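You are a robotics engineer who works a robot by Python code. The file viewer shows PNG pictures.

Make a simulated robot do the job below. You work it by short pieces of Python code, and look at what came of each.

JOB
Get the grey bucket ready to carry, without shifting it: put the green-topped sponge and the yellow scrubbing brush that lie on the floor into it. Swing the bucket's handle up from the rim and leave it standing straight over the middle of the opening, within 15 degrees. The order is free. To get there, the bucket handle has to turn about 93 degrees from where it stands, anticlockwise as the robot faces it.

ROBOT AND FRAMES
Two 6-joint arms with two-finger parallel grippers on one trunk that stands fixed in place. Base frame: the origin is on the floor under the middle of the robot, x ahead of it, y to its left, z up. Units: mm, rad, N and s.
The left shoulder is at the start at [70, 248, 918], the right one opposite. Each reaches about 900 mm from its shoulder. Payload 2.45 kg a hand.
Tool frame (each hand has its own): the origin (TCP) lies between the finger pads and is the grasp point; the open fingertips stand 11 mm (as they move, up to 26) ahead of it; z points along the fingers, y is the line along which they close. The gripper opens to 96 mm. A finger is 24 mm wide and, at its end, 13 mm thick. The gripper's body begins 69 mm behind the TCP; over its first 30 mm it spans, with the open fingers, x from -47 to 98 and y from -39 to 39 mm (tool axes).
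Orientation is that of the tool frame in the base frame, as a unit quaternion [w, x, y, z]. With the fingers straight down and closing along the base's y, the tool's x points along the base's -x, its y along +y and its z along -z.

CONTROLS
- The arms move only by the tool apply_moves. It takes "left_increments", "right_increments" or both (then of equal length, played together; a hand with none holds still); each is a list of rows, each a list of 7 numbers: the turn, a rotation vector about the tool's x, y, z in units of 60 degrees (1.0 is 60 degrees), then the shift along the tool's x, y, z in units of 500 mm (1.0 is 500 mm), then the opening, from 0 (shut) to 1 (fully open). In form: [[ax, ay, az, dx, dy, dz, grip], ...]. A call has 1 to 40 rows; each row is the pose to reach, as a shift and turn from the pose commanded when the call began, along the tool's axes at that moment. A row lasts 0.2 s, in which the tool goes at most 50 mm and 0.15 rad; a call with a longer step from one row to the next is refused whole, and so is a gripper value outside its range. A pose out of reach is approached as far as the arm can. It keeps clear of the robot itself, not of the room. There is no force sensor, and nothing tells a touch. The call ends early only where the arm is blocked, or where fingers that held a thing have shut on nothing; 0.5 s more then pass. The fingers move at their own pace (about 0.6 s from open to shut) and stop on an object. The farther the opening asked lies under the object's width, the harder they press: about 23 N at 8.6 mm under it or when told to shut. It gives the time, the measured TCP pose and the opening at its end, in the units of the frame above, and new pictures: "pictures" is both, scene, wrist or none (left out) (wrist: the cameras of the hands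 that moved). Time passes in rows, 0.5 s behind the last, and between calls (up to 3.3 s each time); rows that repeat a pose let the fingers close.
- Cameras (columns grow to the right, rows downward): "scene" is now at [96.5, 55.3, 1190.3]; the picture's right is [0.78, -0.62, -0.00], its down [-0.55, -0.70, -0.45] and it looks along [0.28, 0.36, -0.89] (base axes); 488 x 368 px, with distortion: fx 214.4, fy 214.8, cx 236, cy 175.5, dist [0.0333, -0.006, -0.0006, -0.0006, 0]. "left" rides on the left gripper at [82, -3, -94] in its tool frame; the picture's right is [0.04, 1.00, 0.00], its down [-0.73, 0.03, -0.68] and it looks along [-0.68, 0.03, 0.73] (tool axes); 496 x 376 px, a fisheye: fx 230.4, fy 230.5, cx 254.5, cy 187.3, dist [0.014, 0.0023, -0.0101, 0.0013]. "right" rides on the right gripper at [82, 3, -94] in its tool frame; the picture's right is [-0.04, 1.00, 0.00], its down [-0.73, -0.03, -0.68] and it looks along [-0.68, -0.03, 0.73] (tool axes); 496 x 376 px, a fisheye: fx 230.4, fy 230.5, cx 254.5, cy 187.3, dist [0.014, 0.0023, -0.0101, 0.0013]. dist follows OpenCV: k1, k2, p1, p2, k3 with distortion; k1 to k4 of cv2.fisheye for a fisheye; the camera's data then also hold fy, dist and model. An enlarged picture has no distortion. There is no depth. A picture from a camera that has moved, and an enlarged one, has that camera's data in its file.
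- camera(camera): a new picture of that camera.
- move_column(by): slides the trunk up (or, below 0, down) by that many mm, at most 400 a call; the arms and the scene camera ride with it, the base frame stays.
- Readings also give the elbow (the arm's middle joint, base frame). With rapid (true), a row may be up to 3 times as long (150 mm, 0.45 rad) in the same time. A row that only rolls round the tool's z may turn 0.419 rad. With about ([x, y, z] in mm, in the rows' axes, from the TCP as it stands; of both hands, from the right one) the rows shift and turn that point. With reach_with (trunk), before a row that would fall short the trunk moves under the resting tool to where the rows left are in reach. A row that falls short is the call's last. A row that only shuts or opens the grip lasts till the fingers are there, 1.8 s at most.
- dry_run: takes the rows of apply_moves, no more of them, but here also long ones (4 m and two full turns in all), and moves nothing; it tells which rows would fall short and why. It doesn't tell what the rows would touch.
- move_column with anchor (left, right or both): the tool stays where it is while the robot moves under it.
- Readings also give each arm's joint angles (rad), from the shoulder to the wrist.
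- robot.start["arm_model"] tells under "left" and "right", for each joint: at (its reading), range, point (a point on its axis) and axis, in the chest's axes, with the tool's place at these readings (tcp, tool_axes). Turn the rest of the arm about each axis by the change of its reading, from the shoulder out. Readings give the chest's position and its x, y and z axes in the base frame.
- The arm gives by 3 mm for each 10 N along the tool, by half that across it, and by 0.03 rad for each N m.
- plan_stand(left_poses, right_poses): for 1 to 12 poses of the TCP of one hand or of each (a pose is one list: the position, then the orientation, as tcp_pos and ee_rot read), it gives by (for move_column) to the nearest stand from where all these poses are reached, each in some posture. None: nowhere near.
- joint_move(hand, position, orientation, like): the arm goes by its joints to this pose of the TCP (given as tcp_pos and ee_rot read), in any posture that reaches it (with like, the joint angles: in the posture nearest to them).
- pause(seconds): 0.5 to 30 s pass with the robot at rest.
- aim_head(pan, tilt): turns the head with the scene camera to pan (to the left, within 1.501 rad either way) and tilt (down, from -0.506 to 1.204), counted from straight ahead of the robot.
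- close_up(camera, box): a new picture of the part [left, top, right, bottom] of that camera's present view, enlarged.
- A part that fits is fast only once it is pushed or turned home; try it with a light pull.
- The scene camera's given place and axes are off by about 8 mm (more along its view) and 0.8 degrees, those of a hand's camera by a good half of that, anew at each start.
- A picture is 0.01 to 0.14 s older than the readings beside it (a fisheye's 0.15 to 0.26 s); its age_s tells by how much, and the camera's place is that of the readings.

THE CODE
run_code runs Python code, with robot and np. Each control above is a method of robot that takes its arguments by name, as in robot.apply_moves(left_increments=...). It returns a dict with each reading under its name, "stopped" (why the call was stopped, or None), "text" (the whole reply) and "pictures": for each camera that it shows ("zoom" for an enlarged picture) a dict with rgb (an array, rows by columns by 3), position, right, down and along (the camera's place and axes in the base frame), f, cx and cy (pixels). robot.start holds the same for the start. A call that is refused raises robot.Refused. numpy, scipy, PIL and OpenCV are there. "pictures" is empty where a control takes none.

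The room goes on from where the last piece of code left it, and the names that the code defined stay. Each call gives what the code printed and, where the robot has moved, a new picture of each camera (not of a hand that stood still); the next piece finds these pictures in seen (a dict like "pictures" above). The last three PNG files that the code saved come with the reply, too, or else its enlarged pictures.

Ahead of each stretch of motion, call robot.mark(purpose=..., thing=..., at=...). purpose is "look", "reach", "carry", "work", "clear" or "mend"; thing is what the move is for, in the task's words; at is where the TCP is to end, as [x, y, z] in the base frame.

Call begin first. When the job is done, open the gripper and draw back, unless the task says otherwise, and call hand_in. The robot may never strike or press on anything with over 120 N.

Request:
begin()

```text
The code runs in /workdir/runs/start0.
time_s: 0.0
left_tcp_pos: [374.8, 525.3, 562.5]
left_ee_rot: [-0.001, 0.0, 1.0, -0.001]
left_gripper_width: 95.9
left_joint angles: [2.492, 1.337, 0.0, 1.969, -1.656, -0.888, 0.508]
left_elbow: [147.4, 612.5, 969.0]
right_tcp_pos: [678.7, -247.5, 670.5]
right_ee_rot: [-0.001, 0.0, 1.0, -0.001]
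right_gripper_width: 96.0
right_joint angles: [2.033, 0.002, 0.0, 1.175, 0.0, -0.857, -0.002]
right_elbow: [417.6, -248.3, 1058.9]
trunk travel left (down, up): [-403.0, 437.0]
chest position: [2.6, 1.3, 917.5]
chest axes: [[1.0, 0.0, -0.0037], [0.0, 1.0, -0.0016], [0.0037, 0.0016, 1.0]]
head pan, tilt: [0.901, 1.098]
at 0 s; pictures: scene, right, left
```

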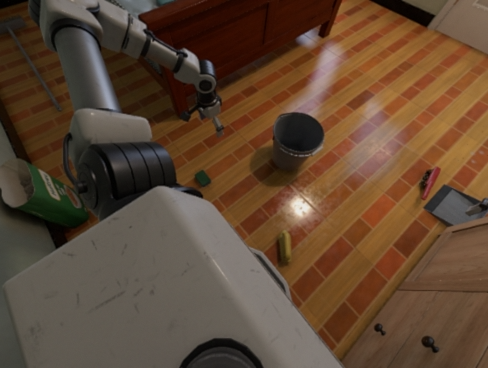

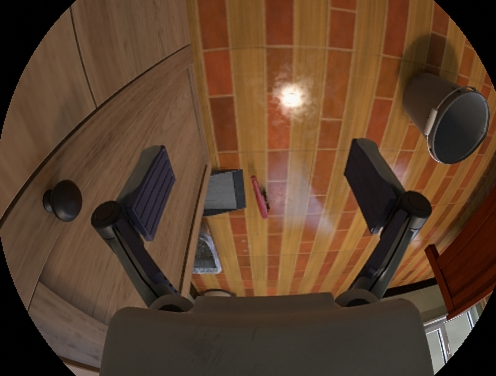

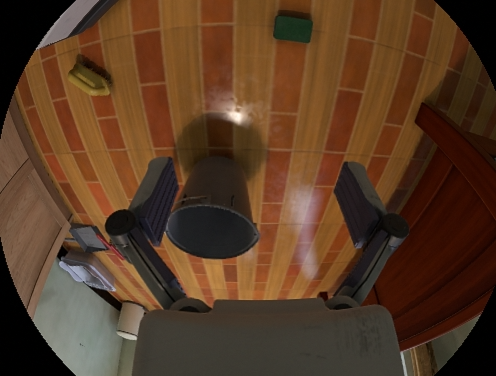

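```python
from PIL import Image
s=robot.start
print(s.keys())
for k,v in s['pictures'].items():
    print(k,{a:b for a,b in v.items() if a!='rgb'})
print(s['arm_model'])
def zoom(cam,box,name):
    r=robot.close_up(camera=cam,box=box)
    p=r['pictures']['zoom']
    Image.fromarray(p['rgb']).save(name+'.png')
    print(name,p['rgb'].shape,{a:b for a,b in p.items() if a!='rgb'})
    return p
Z={}
Z['sb']=zoom('scene',[255,100,345,180],'sb')
Z['lb']=zoom('left',[150,150,280,270],'lb')
Z['rb']=zoom('right',[390,60,496,175],'rb')
```

```text
dict_keys(['stopped', 'text', 'time_s', 'left_tcp_pos', 'left_ee_rot', 'left_gripper_width', 'left_joint angles', 'left_elbow', 'right_tcp_pos', 'right_ee_rot', 'right_gripper_width', 'right_joint angles', 'right_elbow', 'trunk travel left (down, up)', 'chest position', 'chest axes', 'head pan, tilt', 'pictures', 'arm_model'])
scene {'position': array([  96.5,   55.3, 1190.3]), 'right': array([ 0.7837, -0.6212, -0.0019]), 'down': array([-0.5547, -0.6985, -0.4522]), 'along': array([ 0.2796,  0.3554, -0.8919]), 'f': 214.4, 'cx': 236.0, 'cy': 175.5, 'fy': 214.8, 'dist': array([ 0.0333, -0.006 , -0.0006, -0.0006,  0.    ]), 'model': 'radial', 'age_s': 0.044}
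right {'position': array([ 597.5, -243.7,  762.9]), 'right': array([ 4.090e-02,  9.992e-01, -6.000e-04]), 'down': array([ 0.7331, -0.0295,  0.6794]), 'along': array([ 0.6788, -0.0282, -0.7338]), 'f': 230.4, 'cx': 254.5, 'cy': 187.3, 'fy': 230.5, 'dist': array([ 0.014 ,  0.0023, -0.0101,  0.0013]), 'model': 'fisheye', 'age_s': 0.214}
left {'position': array([292.8, 521.3, 658.2]), 'right': array([-0.0381,  0.9993, -0.0018]), 'down': array([0.7337, 0.0292, 0.6787]), 'along': array([ 0.6783,  0.0245, -0.7343]), 'f': 230.4, 'cx': 254.5, 'cy': 187.3, 'fy': 230.5, 'dist': array([ 0.014 ,  0.0023, -0.0101,  0.0013]), 'model': 'fisheye', 'age_s': 0.258}
{'left': {'at': [2.49198, 1.33692, 0.0, 1.96873, -1.65597, -0.8882, 0.50754], 'range': [[-1.15192, 2.96706], [-0.40143, 2.56563], [0.0, 0.0], [0.03491, 2.51327], [-2.86234, 2.86234], [-2.00713, 2.00713], [-3.00197, 3.00197]], 'point': [[66.6, 174.4, 0.8], [66.6, 246.7, 0.9], [82.4, 356.4, 21.9], [143.8, 612.2, 52.4], [225.3, 602.6, -12.0], [369.7, 523.0, -144.7], [370.0, 523.1, -199.7]], 'axis': [[0.0, -1.0, -0.0016], [-0.7985, -0.001, 0.602], [0.0, 0.0, 0.0], [-0.5856, 0.2331, -0.7764], [-0.6821, 0.3759, 0.6273], [-0.4862, -0.8738, -0.0051], [-0.0064, -0.0023, 1.0]], 'slides': [False, False, False, False, False, False, False], 'tcp': [371.0, 523.5, -351.3], 'tool_axes': [[-1.0, 0.0003, -0.0064], [0.0003, 1.0, 0.0023], [0.0064, 0.0023, -1.0]]}, 'right': {'at': [2.03383, 0.00105, 0.0, 1.17373, 0.00017, -0.85748, -0.00105], 'range': [[-1.15192, 2.96706], [-0.40143, 2.56563], [0.0, 0.0], [0.03491, 2.51327], [-2.86234, 2.86234], [-2.00713, 2.00713], [-3.00197, 3.00197]], 'point': [[66.6, -177.4, 0.2], [66.6, -249.7, 0.1], [167.3, -249.9, 50.8], [416.2, -250.4, 141.5], [512.0, -250.4, 100.3], [672.9, -250.2, -37.1], [673.2, -250.1, -92.1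]], 'axis': [[0.0, -1.0, -0.0016], [0.4499, 0.0015, -0.8931], [0.0, 0.0, 0.0], [0.001, 1.0, 0.0021], [0.7602, 0.0006, -0.6497], [-0.0011, -1.0, -0.0023], [0.0063, 0.0023, -1.0]], 'slides': [False, False, False, False, False, False, False], 'tcp': [674.2, -249.8, -243.7], 'tool_axes': [[-1.0, 0.0, -0.0063], [0.0, 1.0, 0.0023], [0.0063, 0.0023, -1.0]]}}
sb (372, 488, 3) {'position': array([  96.5,   55.3, 1190.3]), 'right': array([ 0.7837, -0.6212, -0.0019]), 'down': array([-0.5547, -0.6985, -0.4522]), 'along': array([ 0.2796,  0.3554, -0.8919]), 'f': 1004.2, 'cx': -53.9, 'cy': 351.2, 'age_s': 0.044}
lb (496, 496, 3) {'position': array([292.8, 521.3, 658.2]), 'right': array([-0.0381,  0.9993, -0.0018]), 'down': array([0.7337, 0.0292, 0.6787]), 'along': array([ 0.6783,  0.0245, -0.7343]), 'f': 793.0, 'cx': 403.7, 'cy': 157.5, 'age_s': 0.258}
rb (496, 496, 3) {'position': array([ 597.5, -243.7,  762.9]), 'right': array([ 4.090e-02,  9.992e-01, -6.000e-04]), 'down': array([ 0.7331, -0.0295,  0.6794]), 'along': array([ 0.6788, -0.0282, -0.7338]), 'f': 238.0, 'cx': -14.5, 'cy': 510.2, 'age_s': 0.214}
at 0 s; pictures: sb.png, lb.png, rb.png
```

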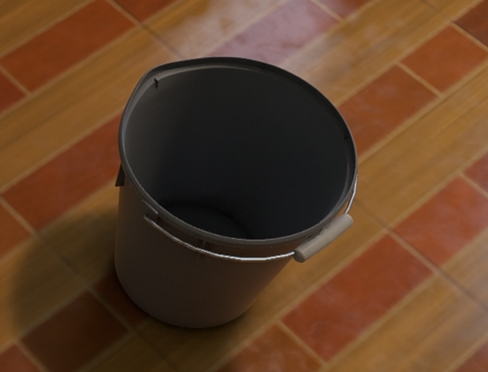

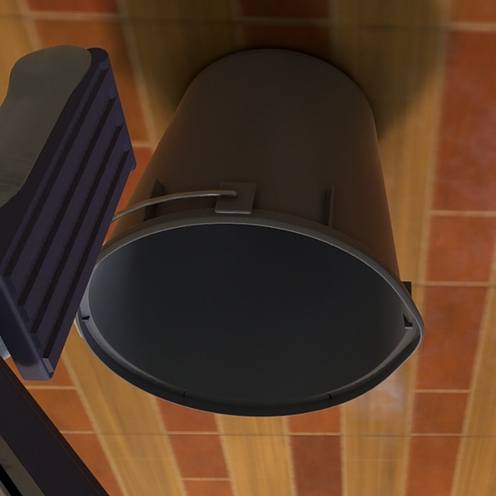

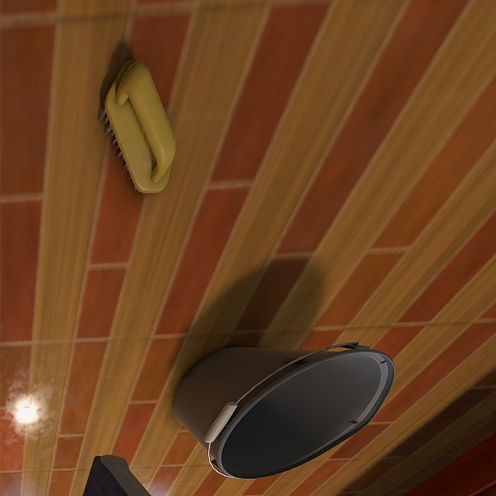

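```python
Z['sbr']=zoom('scene',[260,222,312,272],'sbr')
Z['lbr']=zoom('left',[55,42,125,108],'lbr')
Z['lsp']=zoom('left',[262,0,325,55],'lsp')
```

```text
sbr (372, 488, 3) {'position': array([  96.5,   55.3, 1190.3]), 'right': array([ 0.7837, -0.6212, -0.0019]), 'down': array([-0.5547, -0.6985, -0.4522]), 'along': array([ 0.2796,  0.3554, -0.8919]), 'f': 1612.6, 'cx': -130.4, 'cy': -347.9, 'age_s': 0.044}
lbr (496, 496, 3) {'position': array([292.8, 521.3, 658.2]), 'right': array([-0.0381,  0.9993, -0.0018]), 'down': array([0.7337, 0.0292, 0.6787]), 'along': array([ 0.6783,  0.0245, -0.7343]), 'f': 618.5, 'cx': 901.3, 'cy': 700.1, 'age_s': 0.258}
lsp (496, 496, 3) {'position': array([292.8, 521.3, 658.2]), 'right': array([-0.0381,  0.9993, -0.0018]), 'down': array([0.7337, 0.0292, 0.6787]), 'along': array([ 0.6783,  0.0245, -0.7343]), 'f': 1108.8, 'cx': 0.1, 'cy': 1209.1, 'age_s': 0.258}
at 0 s; pictures: sbr.png, lbr.png, lsp.png
```

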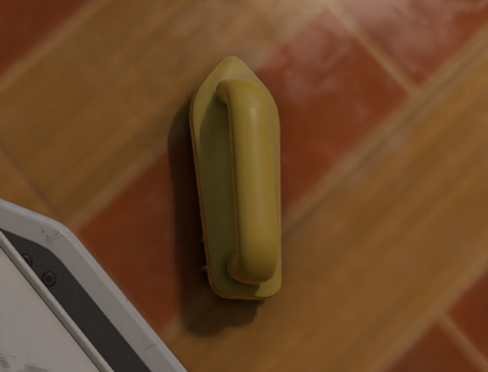

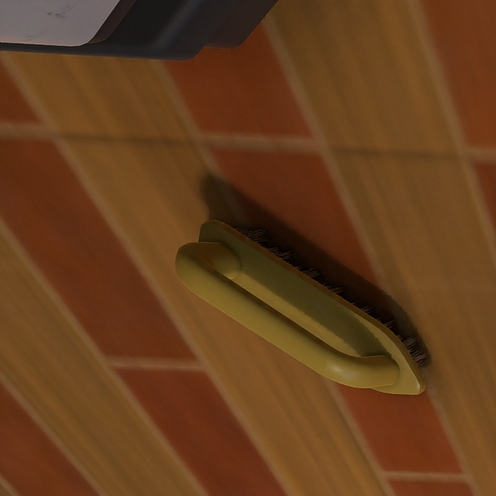

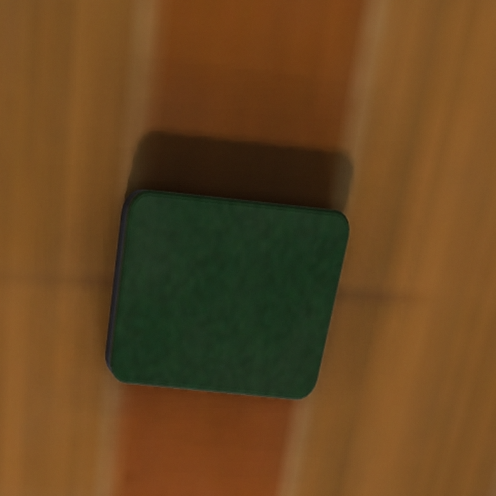

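```python
Z['ssp']=zoom('scene',[180,158,230,200],'ssp')
Z['rb2']=zoom('right',[412,85,475,165],'rb2')
Z['sall']=zoom('scene',[150,40,400,290],'sall')
```

```text
ssp (372, 488, 3) {'position': array([  96.5,   55.3, 1190.3]), 'right': array([ 0.7837, -0.6212, -0.0019]), 'down': array([-0.5547, -0.6985, -0.4522]), 'along': array([ 0.2796,  0.3554, -0.8919]), 'f': 1906.2, 'cx': 518.6, 'cy': 155.1, 'age_s': 0.044}
rb2 (496, 496, 3) {'position': array([ 597.5, -243.7,  762.9]), 'right': array([ 4.090e-02,  9.992e-01, -6.000e-04]), 'down': array([ 0.7331, -0.0295,  0.6794]), 'along': array([ 0.6788, -0.0282, -0.7338]), 'f': 649.7, 'cx': -527.0, 'cy': 522.3, 'age_s': 0.214}
sall (372, 488, 3) {'position': array([  96.5,   55.3, 1190.3]), 'right': array([ 0.7837, -0.6212, -0.0019]), 'down': array([-0.5547, -0.6985, -0.4522]), 'along': array([ 0.2796,  0.3554, -0.8919]), 'f': 323.7, 'cx': 186.6, 'cy': 201.3, 'age_s': 0.044}
at 0 s; pictures: ssp.png, rb2.png, sall.png
```

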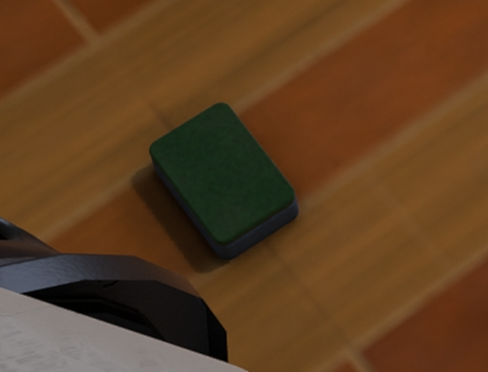

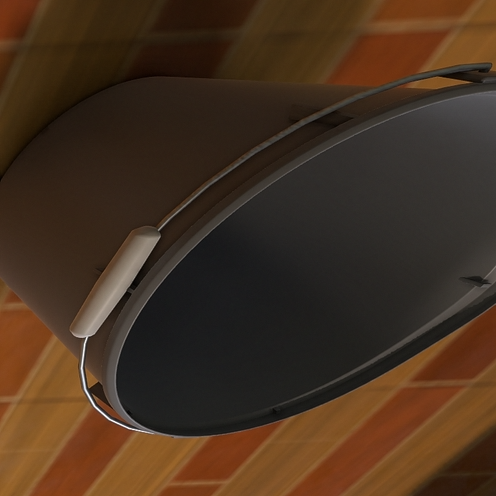

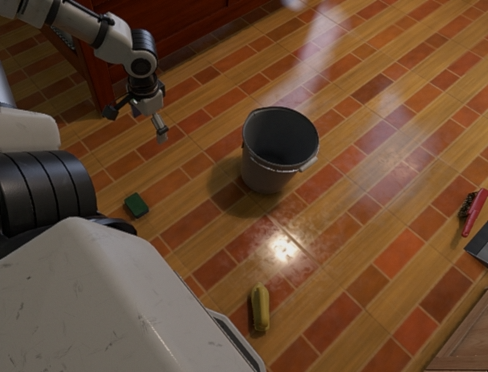

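```python
np.set_printoptions(precision=3,suppress=True,linewidth=150)
import cv2
from scipy.spatial.transform import Rotation as R, Slerp
def ray(p,u,v):
    d=p['along']+p['right']*(u-p['cx'])/p['f']+p['down']*(v-p['cy'])/p['f']
    return np.array(p['position']),d/np.linalg.norm(d)
def onz(p,u,v,z):
    o,d=ray(p,u,v); return o+d*(z-o[2])/d[2]
def tri(*obs):
    A=np.zeros((3,3));b=np.zeros(3);rs=[ray(*o) for o in obs]
    for o,d in rs:
        M=np.eye(3)-np.outer(d,d);A+=M;b+=M@o
    x=np.linalg.solve(A,b)
    return x,[round(float(np.linalg.norm(np.cross(x-o,d))),1) for o,d in rs]
def proj(p,X):
    X=np.atleast_2d(X)-p['position']
    z=X@p['along']
    return np.c_[p['cx']+p['f']*(X@p['right'])/z,p['cy']+p['f']*(X@p['down'])/z]
print('sponge')
for a,b in [((222,98),(353,210)),((146,147),(128,187)),((221,248),(128,187)),((299,197),(108,381)),((222,98),(312,401)),((146,147),(353,210))]:
    print(tri((Z['ssp'],*a),(Z['lsp'],*b)))
for z in (30,):
  for a in [(222,98),(146,147),(221,248),(299,197)]: print('s',onz(Z['ssp'],*a,z))
  for a in [(312,401),(353,210),(128,187),(108,381)]: print('l',onz(Z['lsp'],*a,z))
print('brush tip',tri((Z['sbr'],231,56),(Z['lbr'],422,392),(Z['rb'],153,192)))
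print('handle rear',tri((Z['sbr'],258,268),(Z['lbr'],186,260),(Z['rb'],137,74)))
print('handle front',tri((Z['sbr'],250,97),(Z['lbr'],345,374),(Z['rb'],167,150)))
print('grip a',tri((Z['sb'],299,256),(Z['rb2'],147,232)))
print('grip b',tri((Z['sb'],349,217),(Z['rb2'],81,332)))
print('pivot',tri((Z['sb'],145,216),(Z['rb2'],490,67),(Z['lb'],235,193)))
print('pivot',tri((Z['sb'],145,216),(Z['lb'],235,193)))
```

```text
sponge
(array([303.345, 645.112, 106.679]), [10.1, 10.1])
(array([264.037, 566.26 , 225.445]), [29.4, 29.4])
(array([276.511, 579.039,  33.206]), [16.3, 16.3])
(array([338.555, 574.788,  44.553]), [17.3, 17.3])
(array([341.764, 668.514,  43.088]), [18.2, 18.2])
(array([280.359, 678.18 ,  21.084]), [16.4, 16.4])
s [326.792 680.315  30.   ]
s [264.452 681.086  30.   ]
s [261.867 586.582  30.   ]
s [324.44  585.003  30.   ]
l [360.685 666.575  30.   ]
l [295.162 668.847  30.   ]
l [291.68  573.423  30.   ]
l [356.884 571.874  30.   ]
brush tip (array([475.741,  86.608,  33.077]), [21.8, 17.4, 11.8])
handle rear (array([376.068, -14.032,  85.061]), [14.3, 12.0, 3.6])
handle front (array([446.767,  63.16 ,  87.909]), [15.6, 15.9, 8.5])
grip a (array([800.495, 291.318, 214.343]), [5.3, 5.3])
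grip b (array([888.388, 291.978, 212.037]), [5.2, 5.2])
pivot (array([688.843, 419.272, 253.079]), [16.8, 7.4, 13.0])
pivot (array([663.896, 418.656, 282.155]), [10.4, 10.4])
at 0 s; pictures: none, as the robot has not moved
```

```python
def zq(cam,box):
    return robot.close_up(camera=cam,box=box)['pictures']['zoom']
def projany(p,X):
    X=np.atleast_2d(X)-p['position']
    z=X@p['along'];x=X@p['right'];y=X@p['down']
    m=p.get('model')
    if m=='fisheye':
        r=np.hypot(x,y)+1e-12;th=np.arctan2(r,z);k=p['dist']
        td=th*(1+k[0]*th**2+k[1]*th**4+k[2]*th**6+k[3]*th**8)
        uv=np.c_[p['cx']+p['f']*td*x/r,p['cy']+p['fy']*td*y/r]; uv[th>1.35]=-999
        return uv
    zz=np.where(z>1,z,1e-6)
    x=x/zz;y=y/zz
    if m=='radial':
        k1,k2,p1,p2,k3=p['dist'];r2=x*x+y*y
        g=1+k1*r2+k2*r2**2+k3*r2**3
        xd=x*g+2*p1*x*y+p2*(r2+2*x*x);yd=y*g+p1*(r2+2*y*y)+2*p2*x*y
        uv=np.c_[p['cx']+p['f']*xd,p['cy']+p['fy']*yd];uv[(r2>3)|(z<1)]=-999
        return uv
    uv=np.c_[p['cx']+p['f']*x,p['cy']+p['f']*y];uv[z<1]=-999
    return np.clip(uv,-9999,9999)
def ortho(p,x0=100,x1=1300,y0=-500,y1=1000,res=2,z=0):
    xs=np.arange(x1,x0,-res);ys=np.arange(y1,y0,-res)
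    XX,YY=np.meshgrid(xs,ys,indexing='ij')
    uv=projany(p,np.c_[XX.ravel(),YY.ravel(),np.full(XX.size,z)]).astype(np.float32)
    return cv2.remap(p['rgb'],uv[:,0].reshape(XX.shape),uv[:,1].reshape(XX.shape),cv2.INTER_CUBIC)
P0=s['pictures']
for k in P0: Image.fromarray(ortho(P0[k])).save('o_'+k+'.png')
```

```text
at 0 s; pictures: o_scene.png, o_right.png, o_left.png
```

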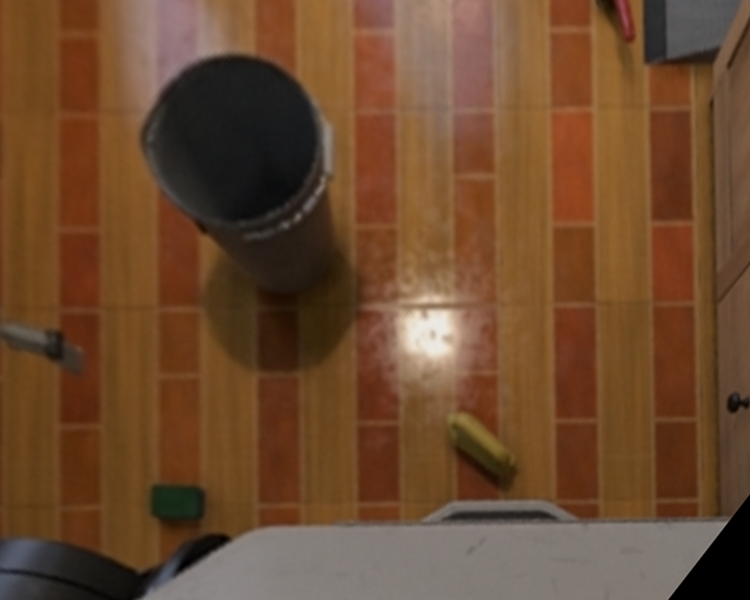

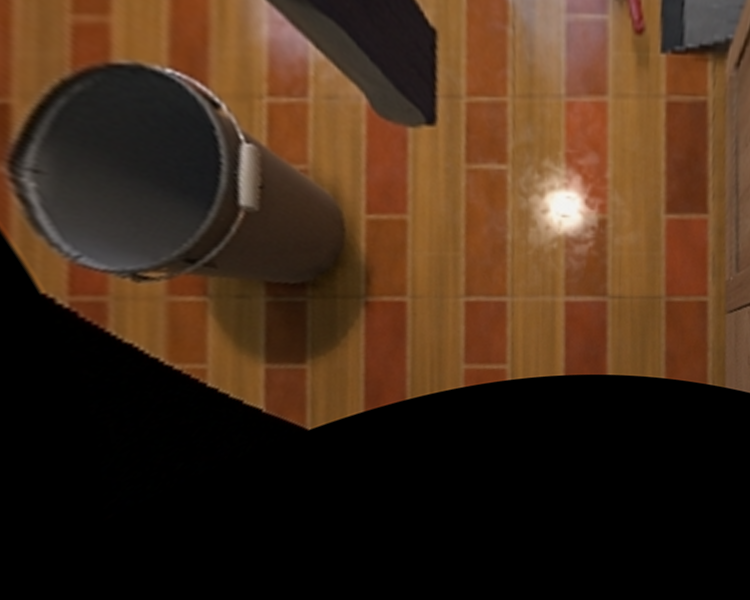

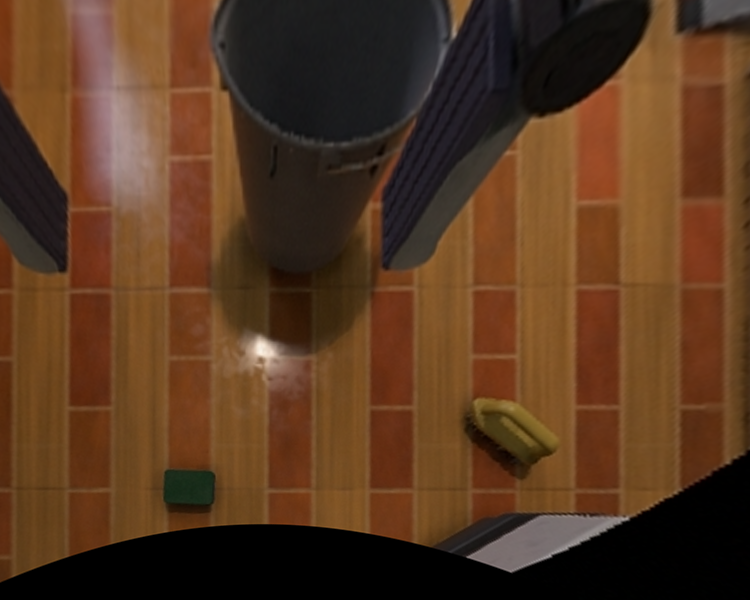

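```python
from scipy.optimize import least_squares
man={'scene':dict(A=(80,425),B=(179,376),D=(378,422),E=(476,372),F=(575,420),G=(675,419),H=(573,223),I=(671,221),J=(475,176),K=(377,226),L=(80,230)),
'left':dict(A=(90,408),B=(190,357),D=(391,408),E=(494,356),F=(598,407),G=(701,407),H=(598,203),I=(703,200),L=(90,209),M=(190,156)),
'right':dict(B=(187,365),E=(486,366),H=(586,215),I=(686,214),J=(487,165),K=(387,216),M=(288,166))}
def patch(cam,p,xy,half=70):
    # enlarged picture round floor point, in ortho at 1 mm
    C=np.array([[xy[0]+a,xy[1]+b,0] for a in(-half,half) for b in(-half,half)])
    uv=projany(p,C);h,w=p['rgb'].shape[:2]
    box=[max(0,int(uv[:,0].min())),max(0,int(uv[:,1].min())),min(w,int(uv[:,0].max())+1),min(h,int(uv[:,1].max())+1)]
    z=zq(cam,box)
    return ortho(z,xy[0]-half,xy[0]+half,xy[1]-half,xy[1]+half,1)[:2*half,:2*half]
from scipy.ndimage import gaussian_filter1d as gf
def pk(a,lo,hi):
    i=lo+np.argmax(a[lo:hi]); d=a[i-1]-2*a[i]+a[i+1]
    return i+(0.5*(a[i-1]-a[i+1])/d if d<0 else 0)
def refine(im,half=70):
    g=im[...,1].astype(float)+im[...,2]
    a=g[:,half-25:half+25].mean(1);a=gf(a,2)-gf(a,8)
    r=pk(a,half-14,half+14)
    g=im[...,2].astype(float)
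    b=g[half-40:half+40].mean(0);b=gf(b,2)-gf(b,6)
    c1=pk(b,half-55,half-30);c2=pk(b,half+30,half+55)
    return r,(c1+c2)/2,c2-c1
OBS=[];rows=[]
for cam in man:
    row=[]
    for n,(u,v) in man[cam].items():
        xy=np.array([1300-2*v,1000-2*u],float)
        im=patch(cam,P0[cam],xy);r,c,w=refine(im)
        X=np.array([xy[0]+70-r,xy[1]+70-c,0])
        print(cam,n,X[:2],round(w,1))
        OBS.append((cam,P0[cam],n,X))
        im=im.copy();cv2.circle(im,(int(round(c)),int(round(r))),3,(0,255,255));row.append(im)
    while len(row)<11: row.append(np.zeros_like(im))
    rows.append(np.hstack(row))
Image.fromarray(np.vstack(rows)).save('pat.png')
```

```text
scene A [448.832 836.712] 92.1
scene B [549.167 638.564] 92.5
scene D [455.626 241.562] 93.5
scene E [555.546  44.86 ] 93.0
scene F [ 459.883 -154.224] 91.8
scene G [ 462.305 -352.198] 92.5
scene H [ 852.547 -148.328] 91.8
scene I [ 854.543 -345.495] 92.1
scene J [947.421  49.633] 91.6
scene K [847.905 245.281] 92.0
scene L [841.468 837.599] 92.0
left A [485.788 823.421] 92.5
left B [586.422 623.227] 93.6
left D [487.231 218.81 ] 95.5
left E [588.914  13.029] 95.8
left F [ 487.972 -194.192] 96.5
left G [ 488.482 -403.886] 98.3
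left H [ 898.237 -195.17 ] 97.1
left I [ 900.763 -405.135] 98.7
left L [885.985 820.285] 91.0
left M [988.619 622.215] 93.2
right B [568.801 629.949] 92.9
right E [568.445  31.827] 93.4
right H [ 868.138 -181.01 ] 70.5
right I [ 870.566 -371.292] 94.6
right J [969.878  30.595] 93.1
right K [869.878 231.065] 93.0
right M [969.582 426.186] 86.1
at 0 s; pictures: pat.png
```

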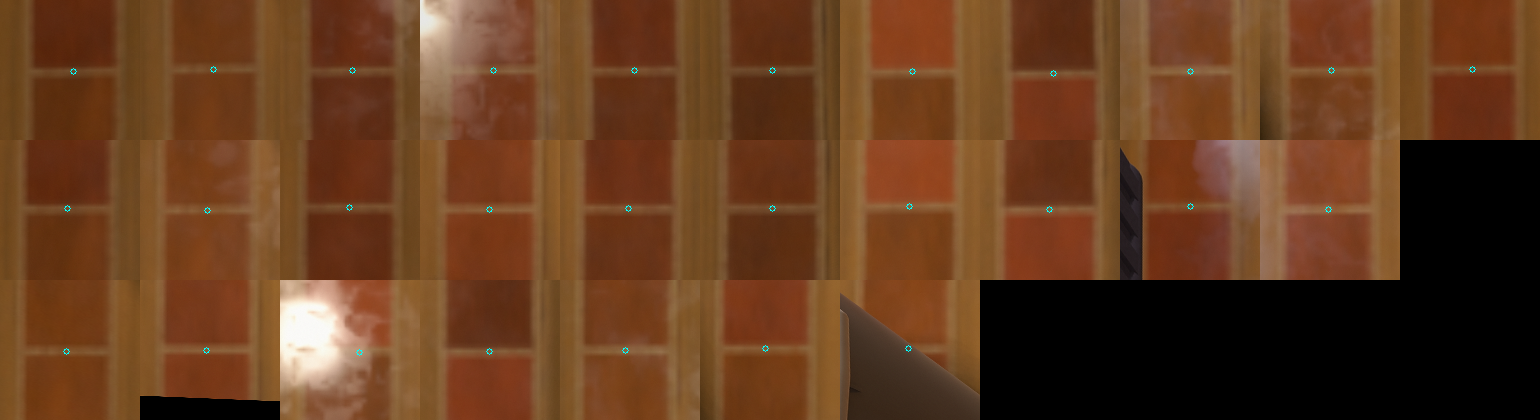

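```python
OBS=[o for o in OBS if not(o[0]=='right' and o[2] in 'HM')]
def Rm(p):
    M=np.c_[p['right'],p['down'],p['along']];U,_,Vt=np.linalg.svd(M);return U@Vt
cams=['scene','left','right']
def mk(o):
    cam,p,n,X=o
    d=Rm(p).T@(X-p['position']);d/=np.linalg.norm(d)
    g=np.array([round((X[0]-470)/100)*100,round((X[1]-30)/200)*200.])
    return cam,np.array(p['position']),Rm(p),d,g
GO=[mk(o) for o in OBS]
def res(x,full=False):
    out=[]
    th=x[20];Rg=np.array([[np.cos(th),-np.sin(th)],[np.sin(th),np.cos(th)]])
    for cam,pos,M,d,g in GO:
        c=x[6*cams.index(cam):][:6]
        o=pos+M@c[:3];dd=M@R.from_rotvec(c[3:]).apply(d)
        X=o+dd*(-o[2]/dd[2])
        out+=list((X[:2]-(x[18:20]+(1+x[21])*Rg@g))/0.7)
    if full: return np.array(out).reshape(-1,2)*0.7
    for i,cam in enumerate(cams):
        k=1 if cam=='scene' else .55
        out+=list(x[6*i:6*i+3]/(k*np.array([6,6,10])))+list(x[6*i+3:6*i+6]/(k*0.012))
    return np.array(out)
def solve():
    global CAL,GRID
    x0=np.zeros(22);x0[18:20]=470,30
    so=least_squares(res,x0,x_scale='jac');x=so.x
    sd=np.sqrt(np.diag(np.linalg.inv(so.jac.T@so.jac)))
    CAL={c:x[6*i:6*i+6] for i,c in enumerate(cams)};GRID=x[18:]
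    for c in cams: print(c,CAL[c][:3],np.degrees(CAL[c][3:]))
    print('grid',GRID,sd[18:],'rms',res(x,True).std())
    return x
xx=solve()
def cor(p,cam):
    q=dict(p);M=Rm(p);c=CAL[cam]
    q['position']=p['position']+M@c[:3];M2=M@R.from_rotvec(c[3:]).as_matrix()
    q['right'],q['down'],q['along']=M2.T
    return q
def CZ(k): return cor(Z[k],{'s':'scene','l':'left','r':'right'}[k[0]])
for a,b in zip([(222,98),(146,147),(221,248),(299,197)],[(312,401),(353,210),(128,187),(108,381)]):
    print(tri((CZ('ssp'),*a),(CZ('lsp'),*b)))
print('brush tip',tri((CZ('sbr'),231,56),(CZ('lbr'),422,392),(CZ('rb'),153,192)))
print('handle rear',tri((CZ('sbr'),258,268),(CZ('lbr'),186,260),(CZ('rb'),137,74)))
print('handle front',tri((CZ('sbr'),250,97),(CZ('lbr'),345,374),(CZ('rb'),167,150)))
print('grip a',tri((CZ('sb'),299,256),(CZ('rb2'),147,232)))
print('grip b',tri((CZ('sb'),349,217),(CZ('rb2'),81,332)))
print('pivot',tri((CZ('sb'),145,216),(CZ('rb2'),490,67),(CZ('lb'),235,193)))
```

```text
scene [ 1.555 -2.866 -7.116] [0.448 1.034 0.488]
left [ 1.323 -5.058  0.126] [-0.007  0.662  0.685]
right [-1.085  1.501  8.355] [-0.229  0.151  0.407]
grid [479.559  34.347  -0.004   0.001] [2.961 2.388 0.004 0.003] rms 0.30203373705173514
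(array([356.176, 677.352,  32.318]), [0.3, 0.3])
(array([292.1  , 678.906,  33.002]), [0.9, 0.9])
(array([288.368, 584.274,  31.889]), [0.7, 0.7])
(array([352.822, 583.281,  28.623]), [0.0, 0.0])
brush tip (array([487.022,  87.828,  19.754]), [6.8, 2.8, 5.6])
handle rear (array([384.733, -13.377,  71.6  ]), [3.6, 1.9, 3.6])
handle front (array([457.055,  63.919,  75.583]), [1.9, 2.6, 4.4])
grip a (array([807.01 , 272.918, 238.928]), [0.4, 0.4])
grip b (array([891.316, 271.785, 239.359]), [1.5, 1.5])
pivot (array([705.685, 420.64 , 245.882]), [0.7, 1.1, 0.7])
at 0 s; pictures: none, as the robot has not moved
```

```python
print('brush tip',tri((CZ('sbr'),231,56),(CZ('lbr'),422,392)))
print('handle rear',tri((CZ('sbr'),258,262),(CZ('lbr'),196,262)))
print('handle front',tri((CZ('sbr'),252,105),(CZ('lbr'),340,368)))
print('corner',tri((CZ('sbr'),214,292),(CZ('lbr'),209,222)))
rim={'sb':[(122,160),(140,196),(175,224),(215,240),(260,243),(300,236),(335,214),(355,180),(355,145),(338,108),(300,77),(260,62),(215,57)],
'lb':[(150,222),(215,211),(280,215),(340,238),(385,270),(390,378),(340,404),(280,415),(210,412),(150,396),(100,360),(78,320)],
'rb2':[(400,105),(300,152),(200,226),(140,292),(105,360),(112,405),(160,434),(230,432),(320,408),(400,370)]}
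def rres(x):
    return [np.linalg.norm(onz(CZ(k),u,v,x[2])[:2]-x[:2])-x[3] for k in rim for u,v in rim[k]]
so=least_squares(rres,[840,420,260,135]);print(so.x,so.fun)
RIM=so.x
bot={'sb':[(117,275),(135,305),(165,323),(200,328),(235,319)],'lb':[(205,68),(240,51),(275,48),(320,58),(355,85)]}
so=least_squares(lambda x:[np.linalg.norm(onz(CZ(k),u,v,0)[:2]-x[:2])-x[2] for k in bot for u,v in bot[k]],[840,420,100]);print(so.x,so.fun)
print([np.linalg.norm(onz(CZ(k),u,v,0)[:2]-RIM[:2]) for k in bot for u,v in bot[k]])
Z['sg']=zoom('scene',[305,135,332,160],'sg')
Z['lp']=zoom('left',[175,183,220,215],'lp')
Z['rg']=zoom('right',[418,102,445,140],'rg')
for k in('sg','lp','rg'): Image.fromarray((255*(Z[k]['rgb']/255)**.6).astype('uint8')).resize((976,int(976*Z[k]['rgb'].shape[0]/Z[k]['rgb'].shape[1]))).save(k+'.png')
```

```text
brush tip (array([483.938,  94.131,  32.792]), [0.9, 0.9])
handle rear (array([387.621, -14.68 ,  62.339]), [2.2, 2.2])
handle front (array([456.883,  59.869,  70.381]), [0.9, 0.9])
corner (array([361.988, -11.506,  32.599]), [1.3, 1.3])
[850.07  418.072 262.675 141.406] [-2.447  0.261 -0.549 -1.067 -3.618 -2.507 -2.377 -1.591 -1.224  0.736 -1.168 -3.73  -3.826  1.776  2.655  3.905 -0.331 -2.457  0.308 -0.789 -0.786
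  1.64   4.539 -0.678 -3.606 -1.628  1.203  2.54   3.05   4.055  0.999 -1.299 -2.179  3.33   6.86 ]
[850.391 416.904 102.3  ] [ 0.098  1.046  0.096 -0.886  0.861 -0.58  -0.235 -0.34   0.738 -0.799]
[np.float64(101.54625840097528), np.float64(103.03403800573427), np.float64(102.6467548171105), np.float64(102.17486470612505), np.float64(104.28468718871773), np.float64(102.27199016673137), np.float64(102.11839378098058), np.float64(101.59731083067543), np.float64(102.20968249362755), np.float64(100.35897341659059)]
sg (372, 488, 3) {'position': array([  96.5,   55.3, 1190.3]), 'right': array([ 0.784, -0.621, -0.002]), 'down': array([-0.555, -0.699, -0.452]), 'along': array([ 0.28 ,  0.355, -0.892]), 'f': 3204.1, 'cx': -982.4, 'cy': 601.4, 'age_s': 0.044}
lp (496, 496, 3) {'position': array([292.8, 521.3, 658.2]), 'right': array([-0.038,  0.999, -0.002]), 'down': array([0.734, 0.029, 0.679]), 'along': array([ 0.678,  0.025, -0.734]), 'f': 1850.3, 'cx': 721.1, 'cy': 149.7, 'age_s': 0.258}
rg (496, 496, 3) {'position': array([ 597.5, -243.7,  762.9]), 'right': array([ 0.041,  0.999, -0.001]), 'down': array([ 0.733, -0.029,  0.679]), 'along': array([ 0.679, -0.028, -0.734]), 'f': 1765.7, 'cx': -1529.6, 'cy': 922.3, 'age_s': 0.214}
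at 0 s; pictures: sg.png, lp.png, rg.png
```

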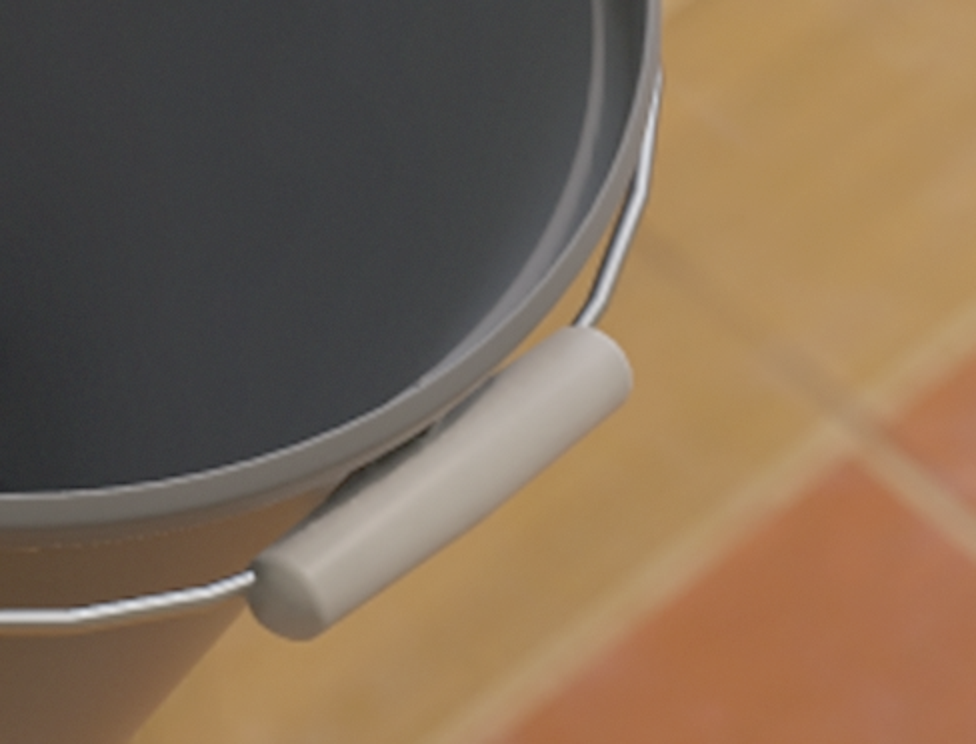

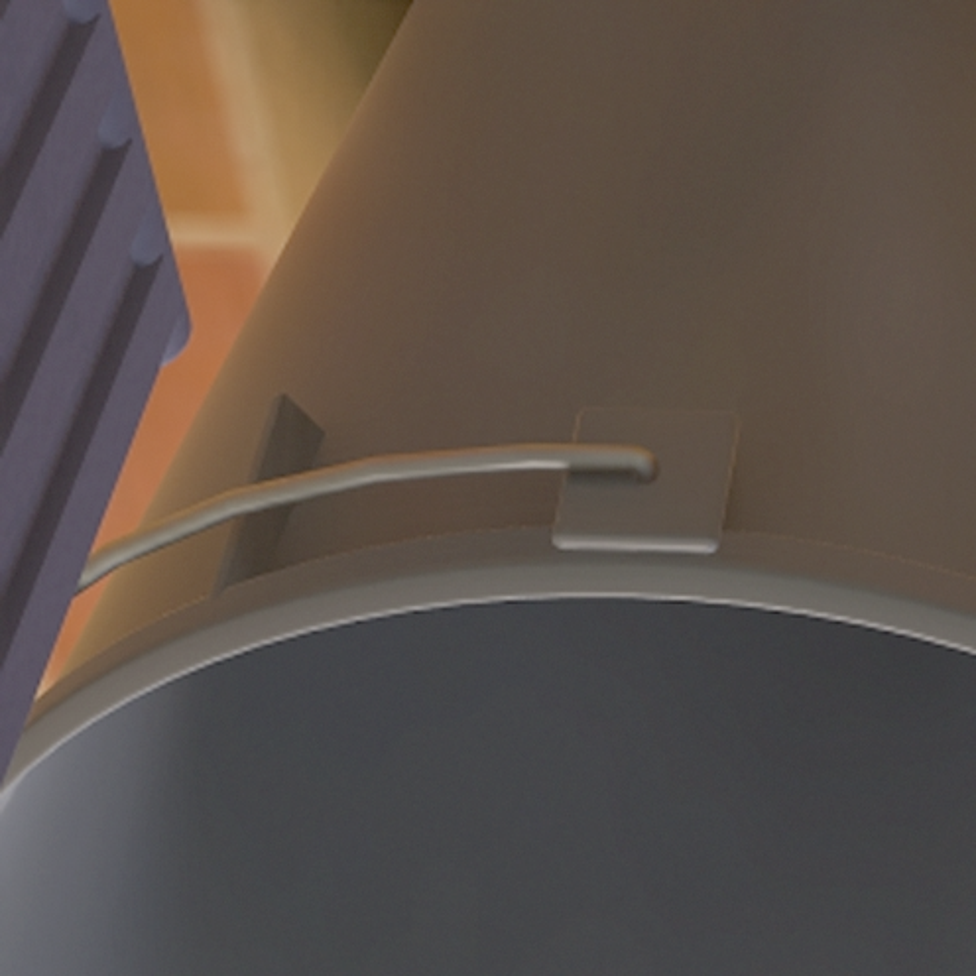

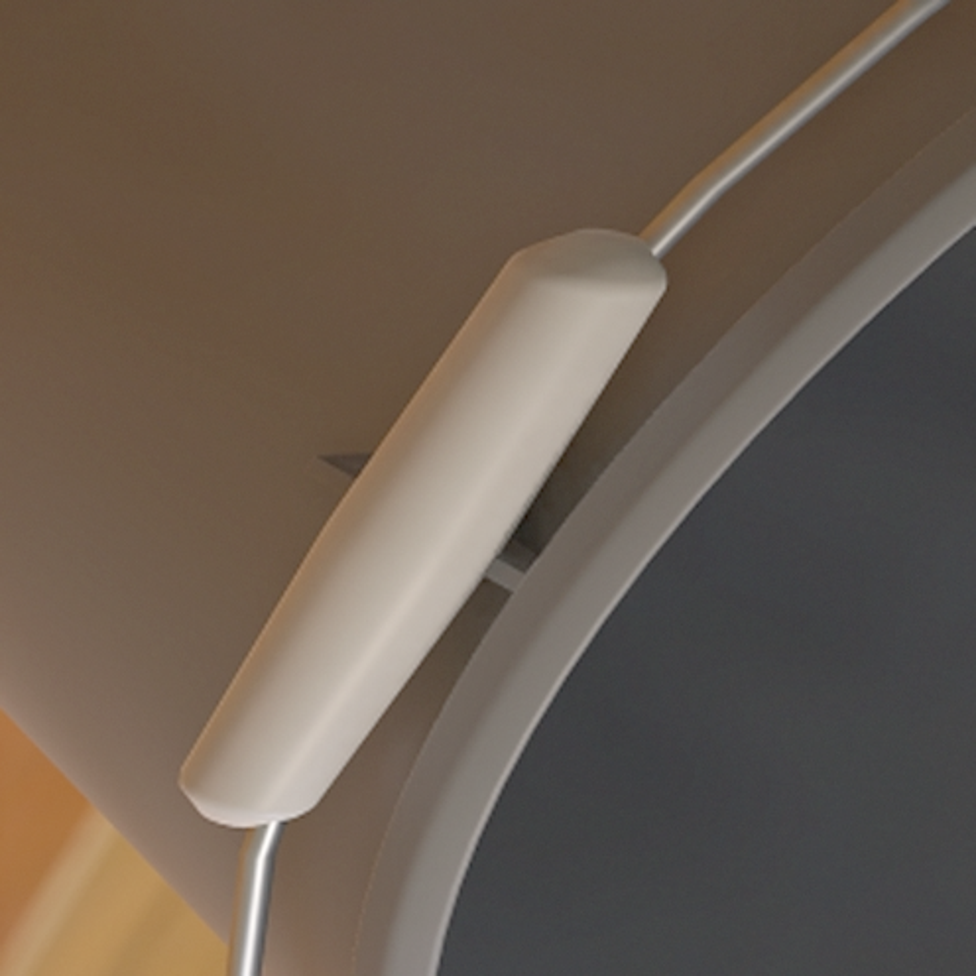

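```python
AM=s['arm_model']['left']
J=[0,1,3,4,5,6]
LO=np.array(AM['range'])[J,0];HI=np.array(AM['range'])[J,1]
def fk(q6,chest):
    Rt=np.eye(3);t=np.zeros(3);pts=[]
    for q,j in zip(q6,J):
        a=np.array(AM['axis'][j]);a=a/np.linalg.norm(a);p=np.array(AM['point'][j])
        pts.append(Rt@p+t)
        Rj=cv2.Rodrigues(a*(q-AM['at'][j]))[0]
        t=Rt@(p-Rj@p)+t;Rt=Rt@Rj
    cp,ca=chest
    return cp+ca@(Rt@np.array(AM['tcp'])+t),ca@Rt@np.array(AM['tool_axes']).T,[cp+ca@p for p in pts]
def chest_of(r,dz=0): return np.array(r['chest position'])+[0,0,dz],np.array(r['chest axes']).T
def ik(P,M,chest,q0):
    def f(q):
        p,m,_=fk(q,chest);return np.r_[(p-P),200*R.from_matrix(m@M.T).as_rotvec()]
    so=least_squares(f,np.clip(q0,LO+1e-4,HI-1e-4),bounds=(LO,HI));return so.x,np.linalg.norm(so.fun)
def q6(r): return np.array(r['left_joint angles'])[J]
def pose(r):
    q=r['left_ee_rot'];return np.array(r['left_tcp_pos'],float),R.from_quat([q[1],q[2],q[3],q[0]]).as_matrix()
def ori(z,x):
    z=np.array(z,float);z/=np.linalg.norm(z);x=np.array(x,float);x-=z*(x@z);x/=np.linalg.norm(x);return np.c_[x,np.cross(z,x),z]
def dirv(yaw,pitch):
    y,p=np.radians([yaw,pitch]);return np.array([np.cos(y)*np.cos(p),np.sin(y)*np.cos(p),-np.sin(p)])
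print(fk(q6(s),chest_of(s)))
for e in (0.035,0.1,.2,.3,.4,.5,.6,.7,.8):
    q=q6(s);q[2]=e;pts=fk(q,chest_of(s))[2];print(e,np.linalg.norm(pts[4]-pts[1]))
Z['sh']=zoom('scene',[170,50,240,140],'sh')
Image.fromarray((255*(Z['sh']['rgb']/255)**.6).astype('uint8')).resize((976,744)).save('sh.png')
Image.fromarray(ortho(cor(P0['scene'],'scene'),-800,1600,-700,2000,3)).save('o.png')
```

```text
(array([372.288, 524.103, 563.978]), array([[-1.   ,  0.   ,  0.003],
       [ 0.   ,  1.   ,  0.   ],
       [-0.003,  0.   , -1.   ]]), [array([ 69.203, 175.701, 917.775]), array([ 69.203, 248.001, 917.759]), array([146.575, 613.591, 968.367]), array([227.833, 603.86 , 903.679]), array([371.723, 523.995, 770.584]), array([371.827, 523.991, 715.583])])
0.035 688.0488542590767
0.1 689.3166360199472
0.2 689.8576481344121
0.3 688.6893819569601
0.4 685.8148318067796
0.5 681.2413706868263
0.6 674.9807372002201
0.7 667.0490150391043
0.8 657.4666055960327
sh (372, 488, 3) {'position': array([  96.5,   55.3, 1190.3]), 'right': array([ 0.784, -0.621, -0.002]), 'down': array([-0.555, -0.699, -0.452]), 'along': array([ 0.28 ,  0.355, -0.892]), 'f': 901.0, 'cx': 373.4, 'cy': 520.5, 'age_s': 0.044}
at 0 s; pictures: sh.png, o.png
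```

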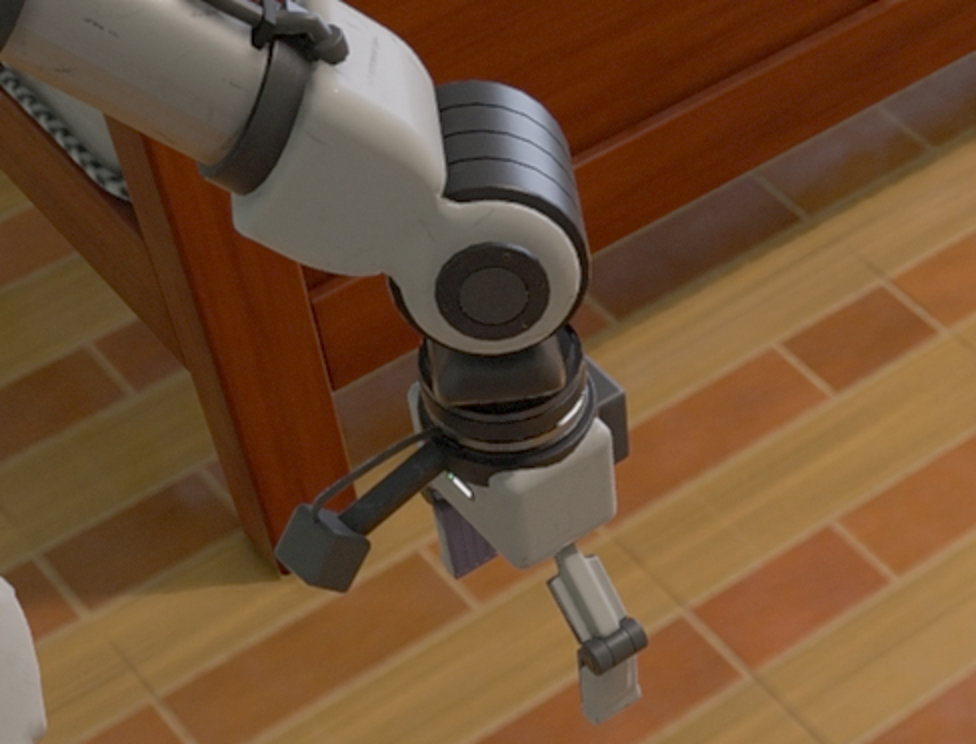

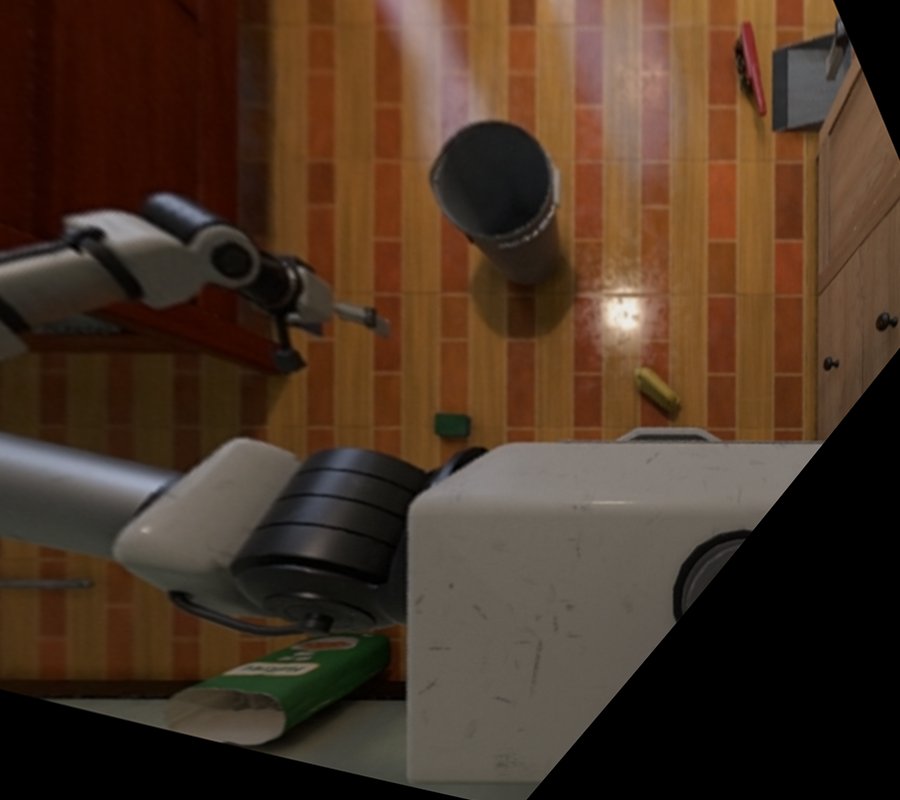

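```python
from scipy.optimize import minimize
BC=np.array([850.,417.])
def boxpts(x,y,z,st=12):
    ax=[np.linspace(a,b,max(2,int(abs(b-a)/st)+1)) for a,b in(x,y,z)]
    return np.array(np.meshgrid(*ax)).reshape(3,-1).T
HAND=np.vstack([boxpts((-47,40),(-39,39),(-150,-69)),boxpts((62,105),(-20,20),(-120,-76)),boxpts((40,90),(-8,8),(-150,-105)),
   boxpts((-15,15),(-75,75),(-50,-15)),boxpts((-12,12),(-62,62),(-15,20)),boxpts((-45,45),(-45,45),(-250,-150))])
def bclear(X):
    r=np.linalg.norm(X[:,:2]-BC,axis=1);Q=np.c_[r,X[:,2]]
    def seg(a,b):
        a=np.array(a,float);b=np.array(b,float);t=np.clip((Q-a)@(b-a)/((b-a)@(b-a)),0,1);return np.linalg.norm(Q-a-t[:,None]*(b-a),axis=1)
    return min(seg((100,0),(126,258)).min(),seg((126,270),(140,270)).min(),seg((126,246),(149,246)).min())
CH=chest_of(s,-400);SH=fk(q6(s),CH)[2][1]
def relM(yaw,pitch,roll):
    M=ori(dirv(yaw,pitch),dirv(yaw,pitch+90));return M@R.from_euler('z',roll,degrees=True).as_matrix()
for roll in (0,45,90,135,160,180):
    best=None
    for pitch in range(30,80,3):
        for ap in np.arange(0,22,1.):
            M=relM(12.2,pitch,roll);W=SH+678*dirv(12.2,ap);P=W+206.6*M[:,2]
            if np.linalg.norm(P[:2]-BC)>65: continue
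            c=bclear(P+HAND@M.T)
            if c>15 and (best is None or P[2]<best[0][2]): best=(P,pitch,ap,c)
    print(roll,best)
def allik(P,M,ch):
    out=[]
    for a in(-2,0,2):
      for b in(-1,1):
        for c in(-2,2):
            q,e=ik(P,M,ch,np.array([1.5,.3,1,a,b,c]))
            if e<.5 and not any(np.abs(q-o).max()<.05 for o in out): out.append(q)
    return np.array(out)
for sx in(1,-1): print('sponge',sx,allik(np.array([322,631,25]),ori([0,0,-1],[0,sx,0]),CH))
for roll in(0,90,-90,160,-160): print('rel',roll,relM(12.2,55,roll)[:,0],allik(SH+675*dirv(12.2,10)+206.6*dirv(12.2,55),relM(12.2,55,roll),CH))
for sx in(1,-1): print('brush',sx,allik(np.array([425,26,75]),ori(dirv(47,120),sx*dirv(47,0)),CH))
HG=np.array([850,418.,246])
for yaw in(10,25):
  for a in(0,30,60,93):
    Rx=R.from_euler('x',-a,degrees=True).as_matrix()
    P=HG+Rx@(np.array([802,263,240])-HG);M=Rx@ori(dirv(yaw,0),[0,-1,0])
    print('handle',yaw,a,P,allik(P,M,CH))
```

```text
0 (array([799.318, 405.858, 242.254]), 69, np.float64(7.0), np.float64(18.20956545021576))
45 (array([829.228, 412.325, 267.968]), 60, np.float64(6.0), np.float64(18.58909890258762))
90 (array([833.714, 413.294, 238.427]), 57, np.float64(9.0), np.float64(16.148248492923585))
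135 (array([848.905, 416.579, 239.467]), 51, np.float64(10.0), np.float64(17.97295929860779))
160 (array([854.836, 417.861, 234.857]), 48, np.float64(11.0), np.float64(15.178426014196058))
180 (array([846.797, 416.123, 227.832]), 51, np.float64(11.0), np.float64(16.92719680228351))
sponge 1 [[ 1.826  1.148  1.528 -1.009 -0.275 -1.714]
 [ 1.826  1.148  1.528  2.131  0.275  1.428]]
sponge -1 [[ 1.826  1.148  1.528 -1.009 -0.275  1.427]
 [ 1.826  1.147  1.528  2.132  0.275 -1.713]]
rel 0 [-0.801 -0.173 -0.574] [[ 1.67   0.218  0.6   -0.035 -0.457  0.016]]
rel 90 [-0.211  0.977 -0.   ] [[ 1.67   0.218  0.6   -0.035 -0.457 -1.555]]
rel -90 [ 0.211 -0.977 -0.   ] [[ 1.67   0.218  0.599 -0.035 -0.458  1.587]]
rel 160 [0.68  0.497 0.539] [[ 1.67   0.218  0.6   -0.035 -0.457 -2.777]]
rel -160 [ 0.825 -0.172  0.539] [[ 1.67   0.218  0.599 -0.035 -0.457  2.808]]
brush 1 [[ 1.771 -0.381  1.614  1.054 -0.652 -2.967]
 [ 1.771 -0.381  1.613 -2.089  0.653  0.176]]
brush -1 [[ 1.771 -0.381  1.613 -2.089  0.653 -2.965]
 [ 1.771 -0.381  1.614  1.054 -0.653  0.175]]
handle 10 0 [802. 263. 240.] [[ 1.641 -0.041  1.23   0.234  1.17   1.481]]
handle 10 30 [802.    280.766 318.304] [[1.883 0.004 1.438 0.171 1.044 2.013]]
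handle 10 60 [802.    335.304 377.234] [[ 2.047  0.164  1.509 -0.059  0.884  2.566]]
handle 10 93 [802.    420.12  401.102] [[ 2.093  0.394  1.42  -0.467  0.738 -2.994]
 [ 2.093  0.394  1.42   2.675 -0.737  0.147]]
handle 25 0 [802. 263. 240.] [[ 1.607 -0.134  1.117 -2.512 -1.161 -1.847]
 [ 1.607 -0.134  1.118  0.629  1.162  1.295]]
handle 25 30 [802.    280.766 318.304] [[ 1.917 -0.093  1.389 -2.543 -0.887 -1.355]
 [ 1.917 -0.093  1.39   0.598  0.887  1.787]]
handle 25 60 [802.    335.304 377.234] [[ 2.115  0.1    1.479 -2.862 -0.583 -0.798]
 [ 2.116  0.101  1.479  0.278  0.584  2.344]]
handle 25 93 [802.    420.12  401.102] [[ 2.163  0.385  1.363 -0.649  0.363 -2.813]
 [ 2.163  0.385  1.362  2.493 -0.363  0.328]]
at 0 s; pictures: none, as the robot has not moved
```

```python
robot.mark(purpose='reach',thing='green-topped sponge',at=[322,631,27])
r=robot.move_column(by=-400);print(r['text'])
```

```text
time_s: 5.3
left_tcp_pos: [375.1, 525.4, 162.6]
left_ee_rot: [-0.001, 0.0, 1.0, -0.001]
left_gripper_width: 95.9
left_joint angles: [2.494, 1.332, 0.0, 1.967, -1.648, -0.888, 0.503]
left_elbow: [147.5, 612.5, 570.3]
right_tcp_pos: [678.3, -248.4, 270.5]
right_ee_rot: [-0.001, 0.0, 1.0, -0.001]
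right_gripper_width: 96.0
right_joint angles: [2.032, 0.002, 0.0, 1.168, -0.002, -0.862, 0.0]
right_elbow: [418.5, -249.7, 657.7]
trunk travel left (down, up): [-3.0, 837.0]
chest position: [2.8, -0.2, 517.1]
chest axes: [[1.0, 0.0, -0.0036], [0.0, 1.0, -0.0016], [0.0036, 0.0016, 1.0]]
head pan, tilt: [0.901, 1.098]
at 5 s; pictures: scene, right, left
```

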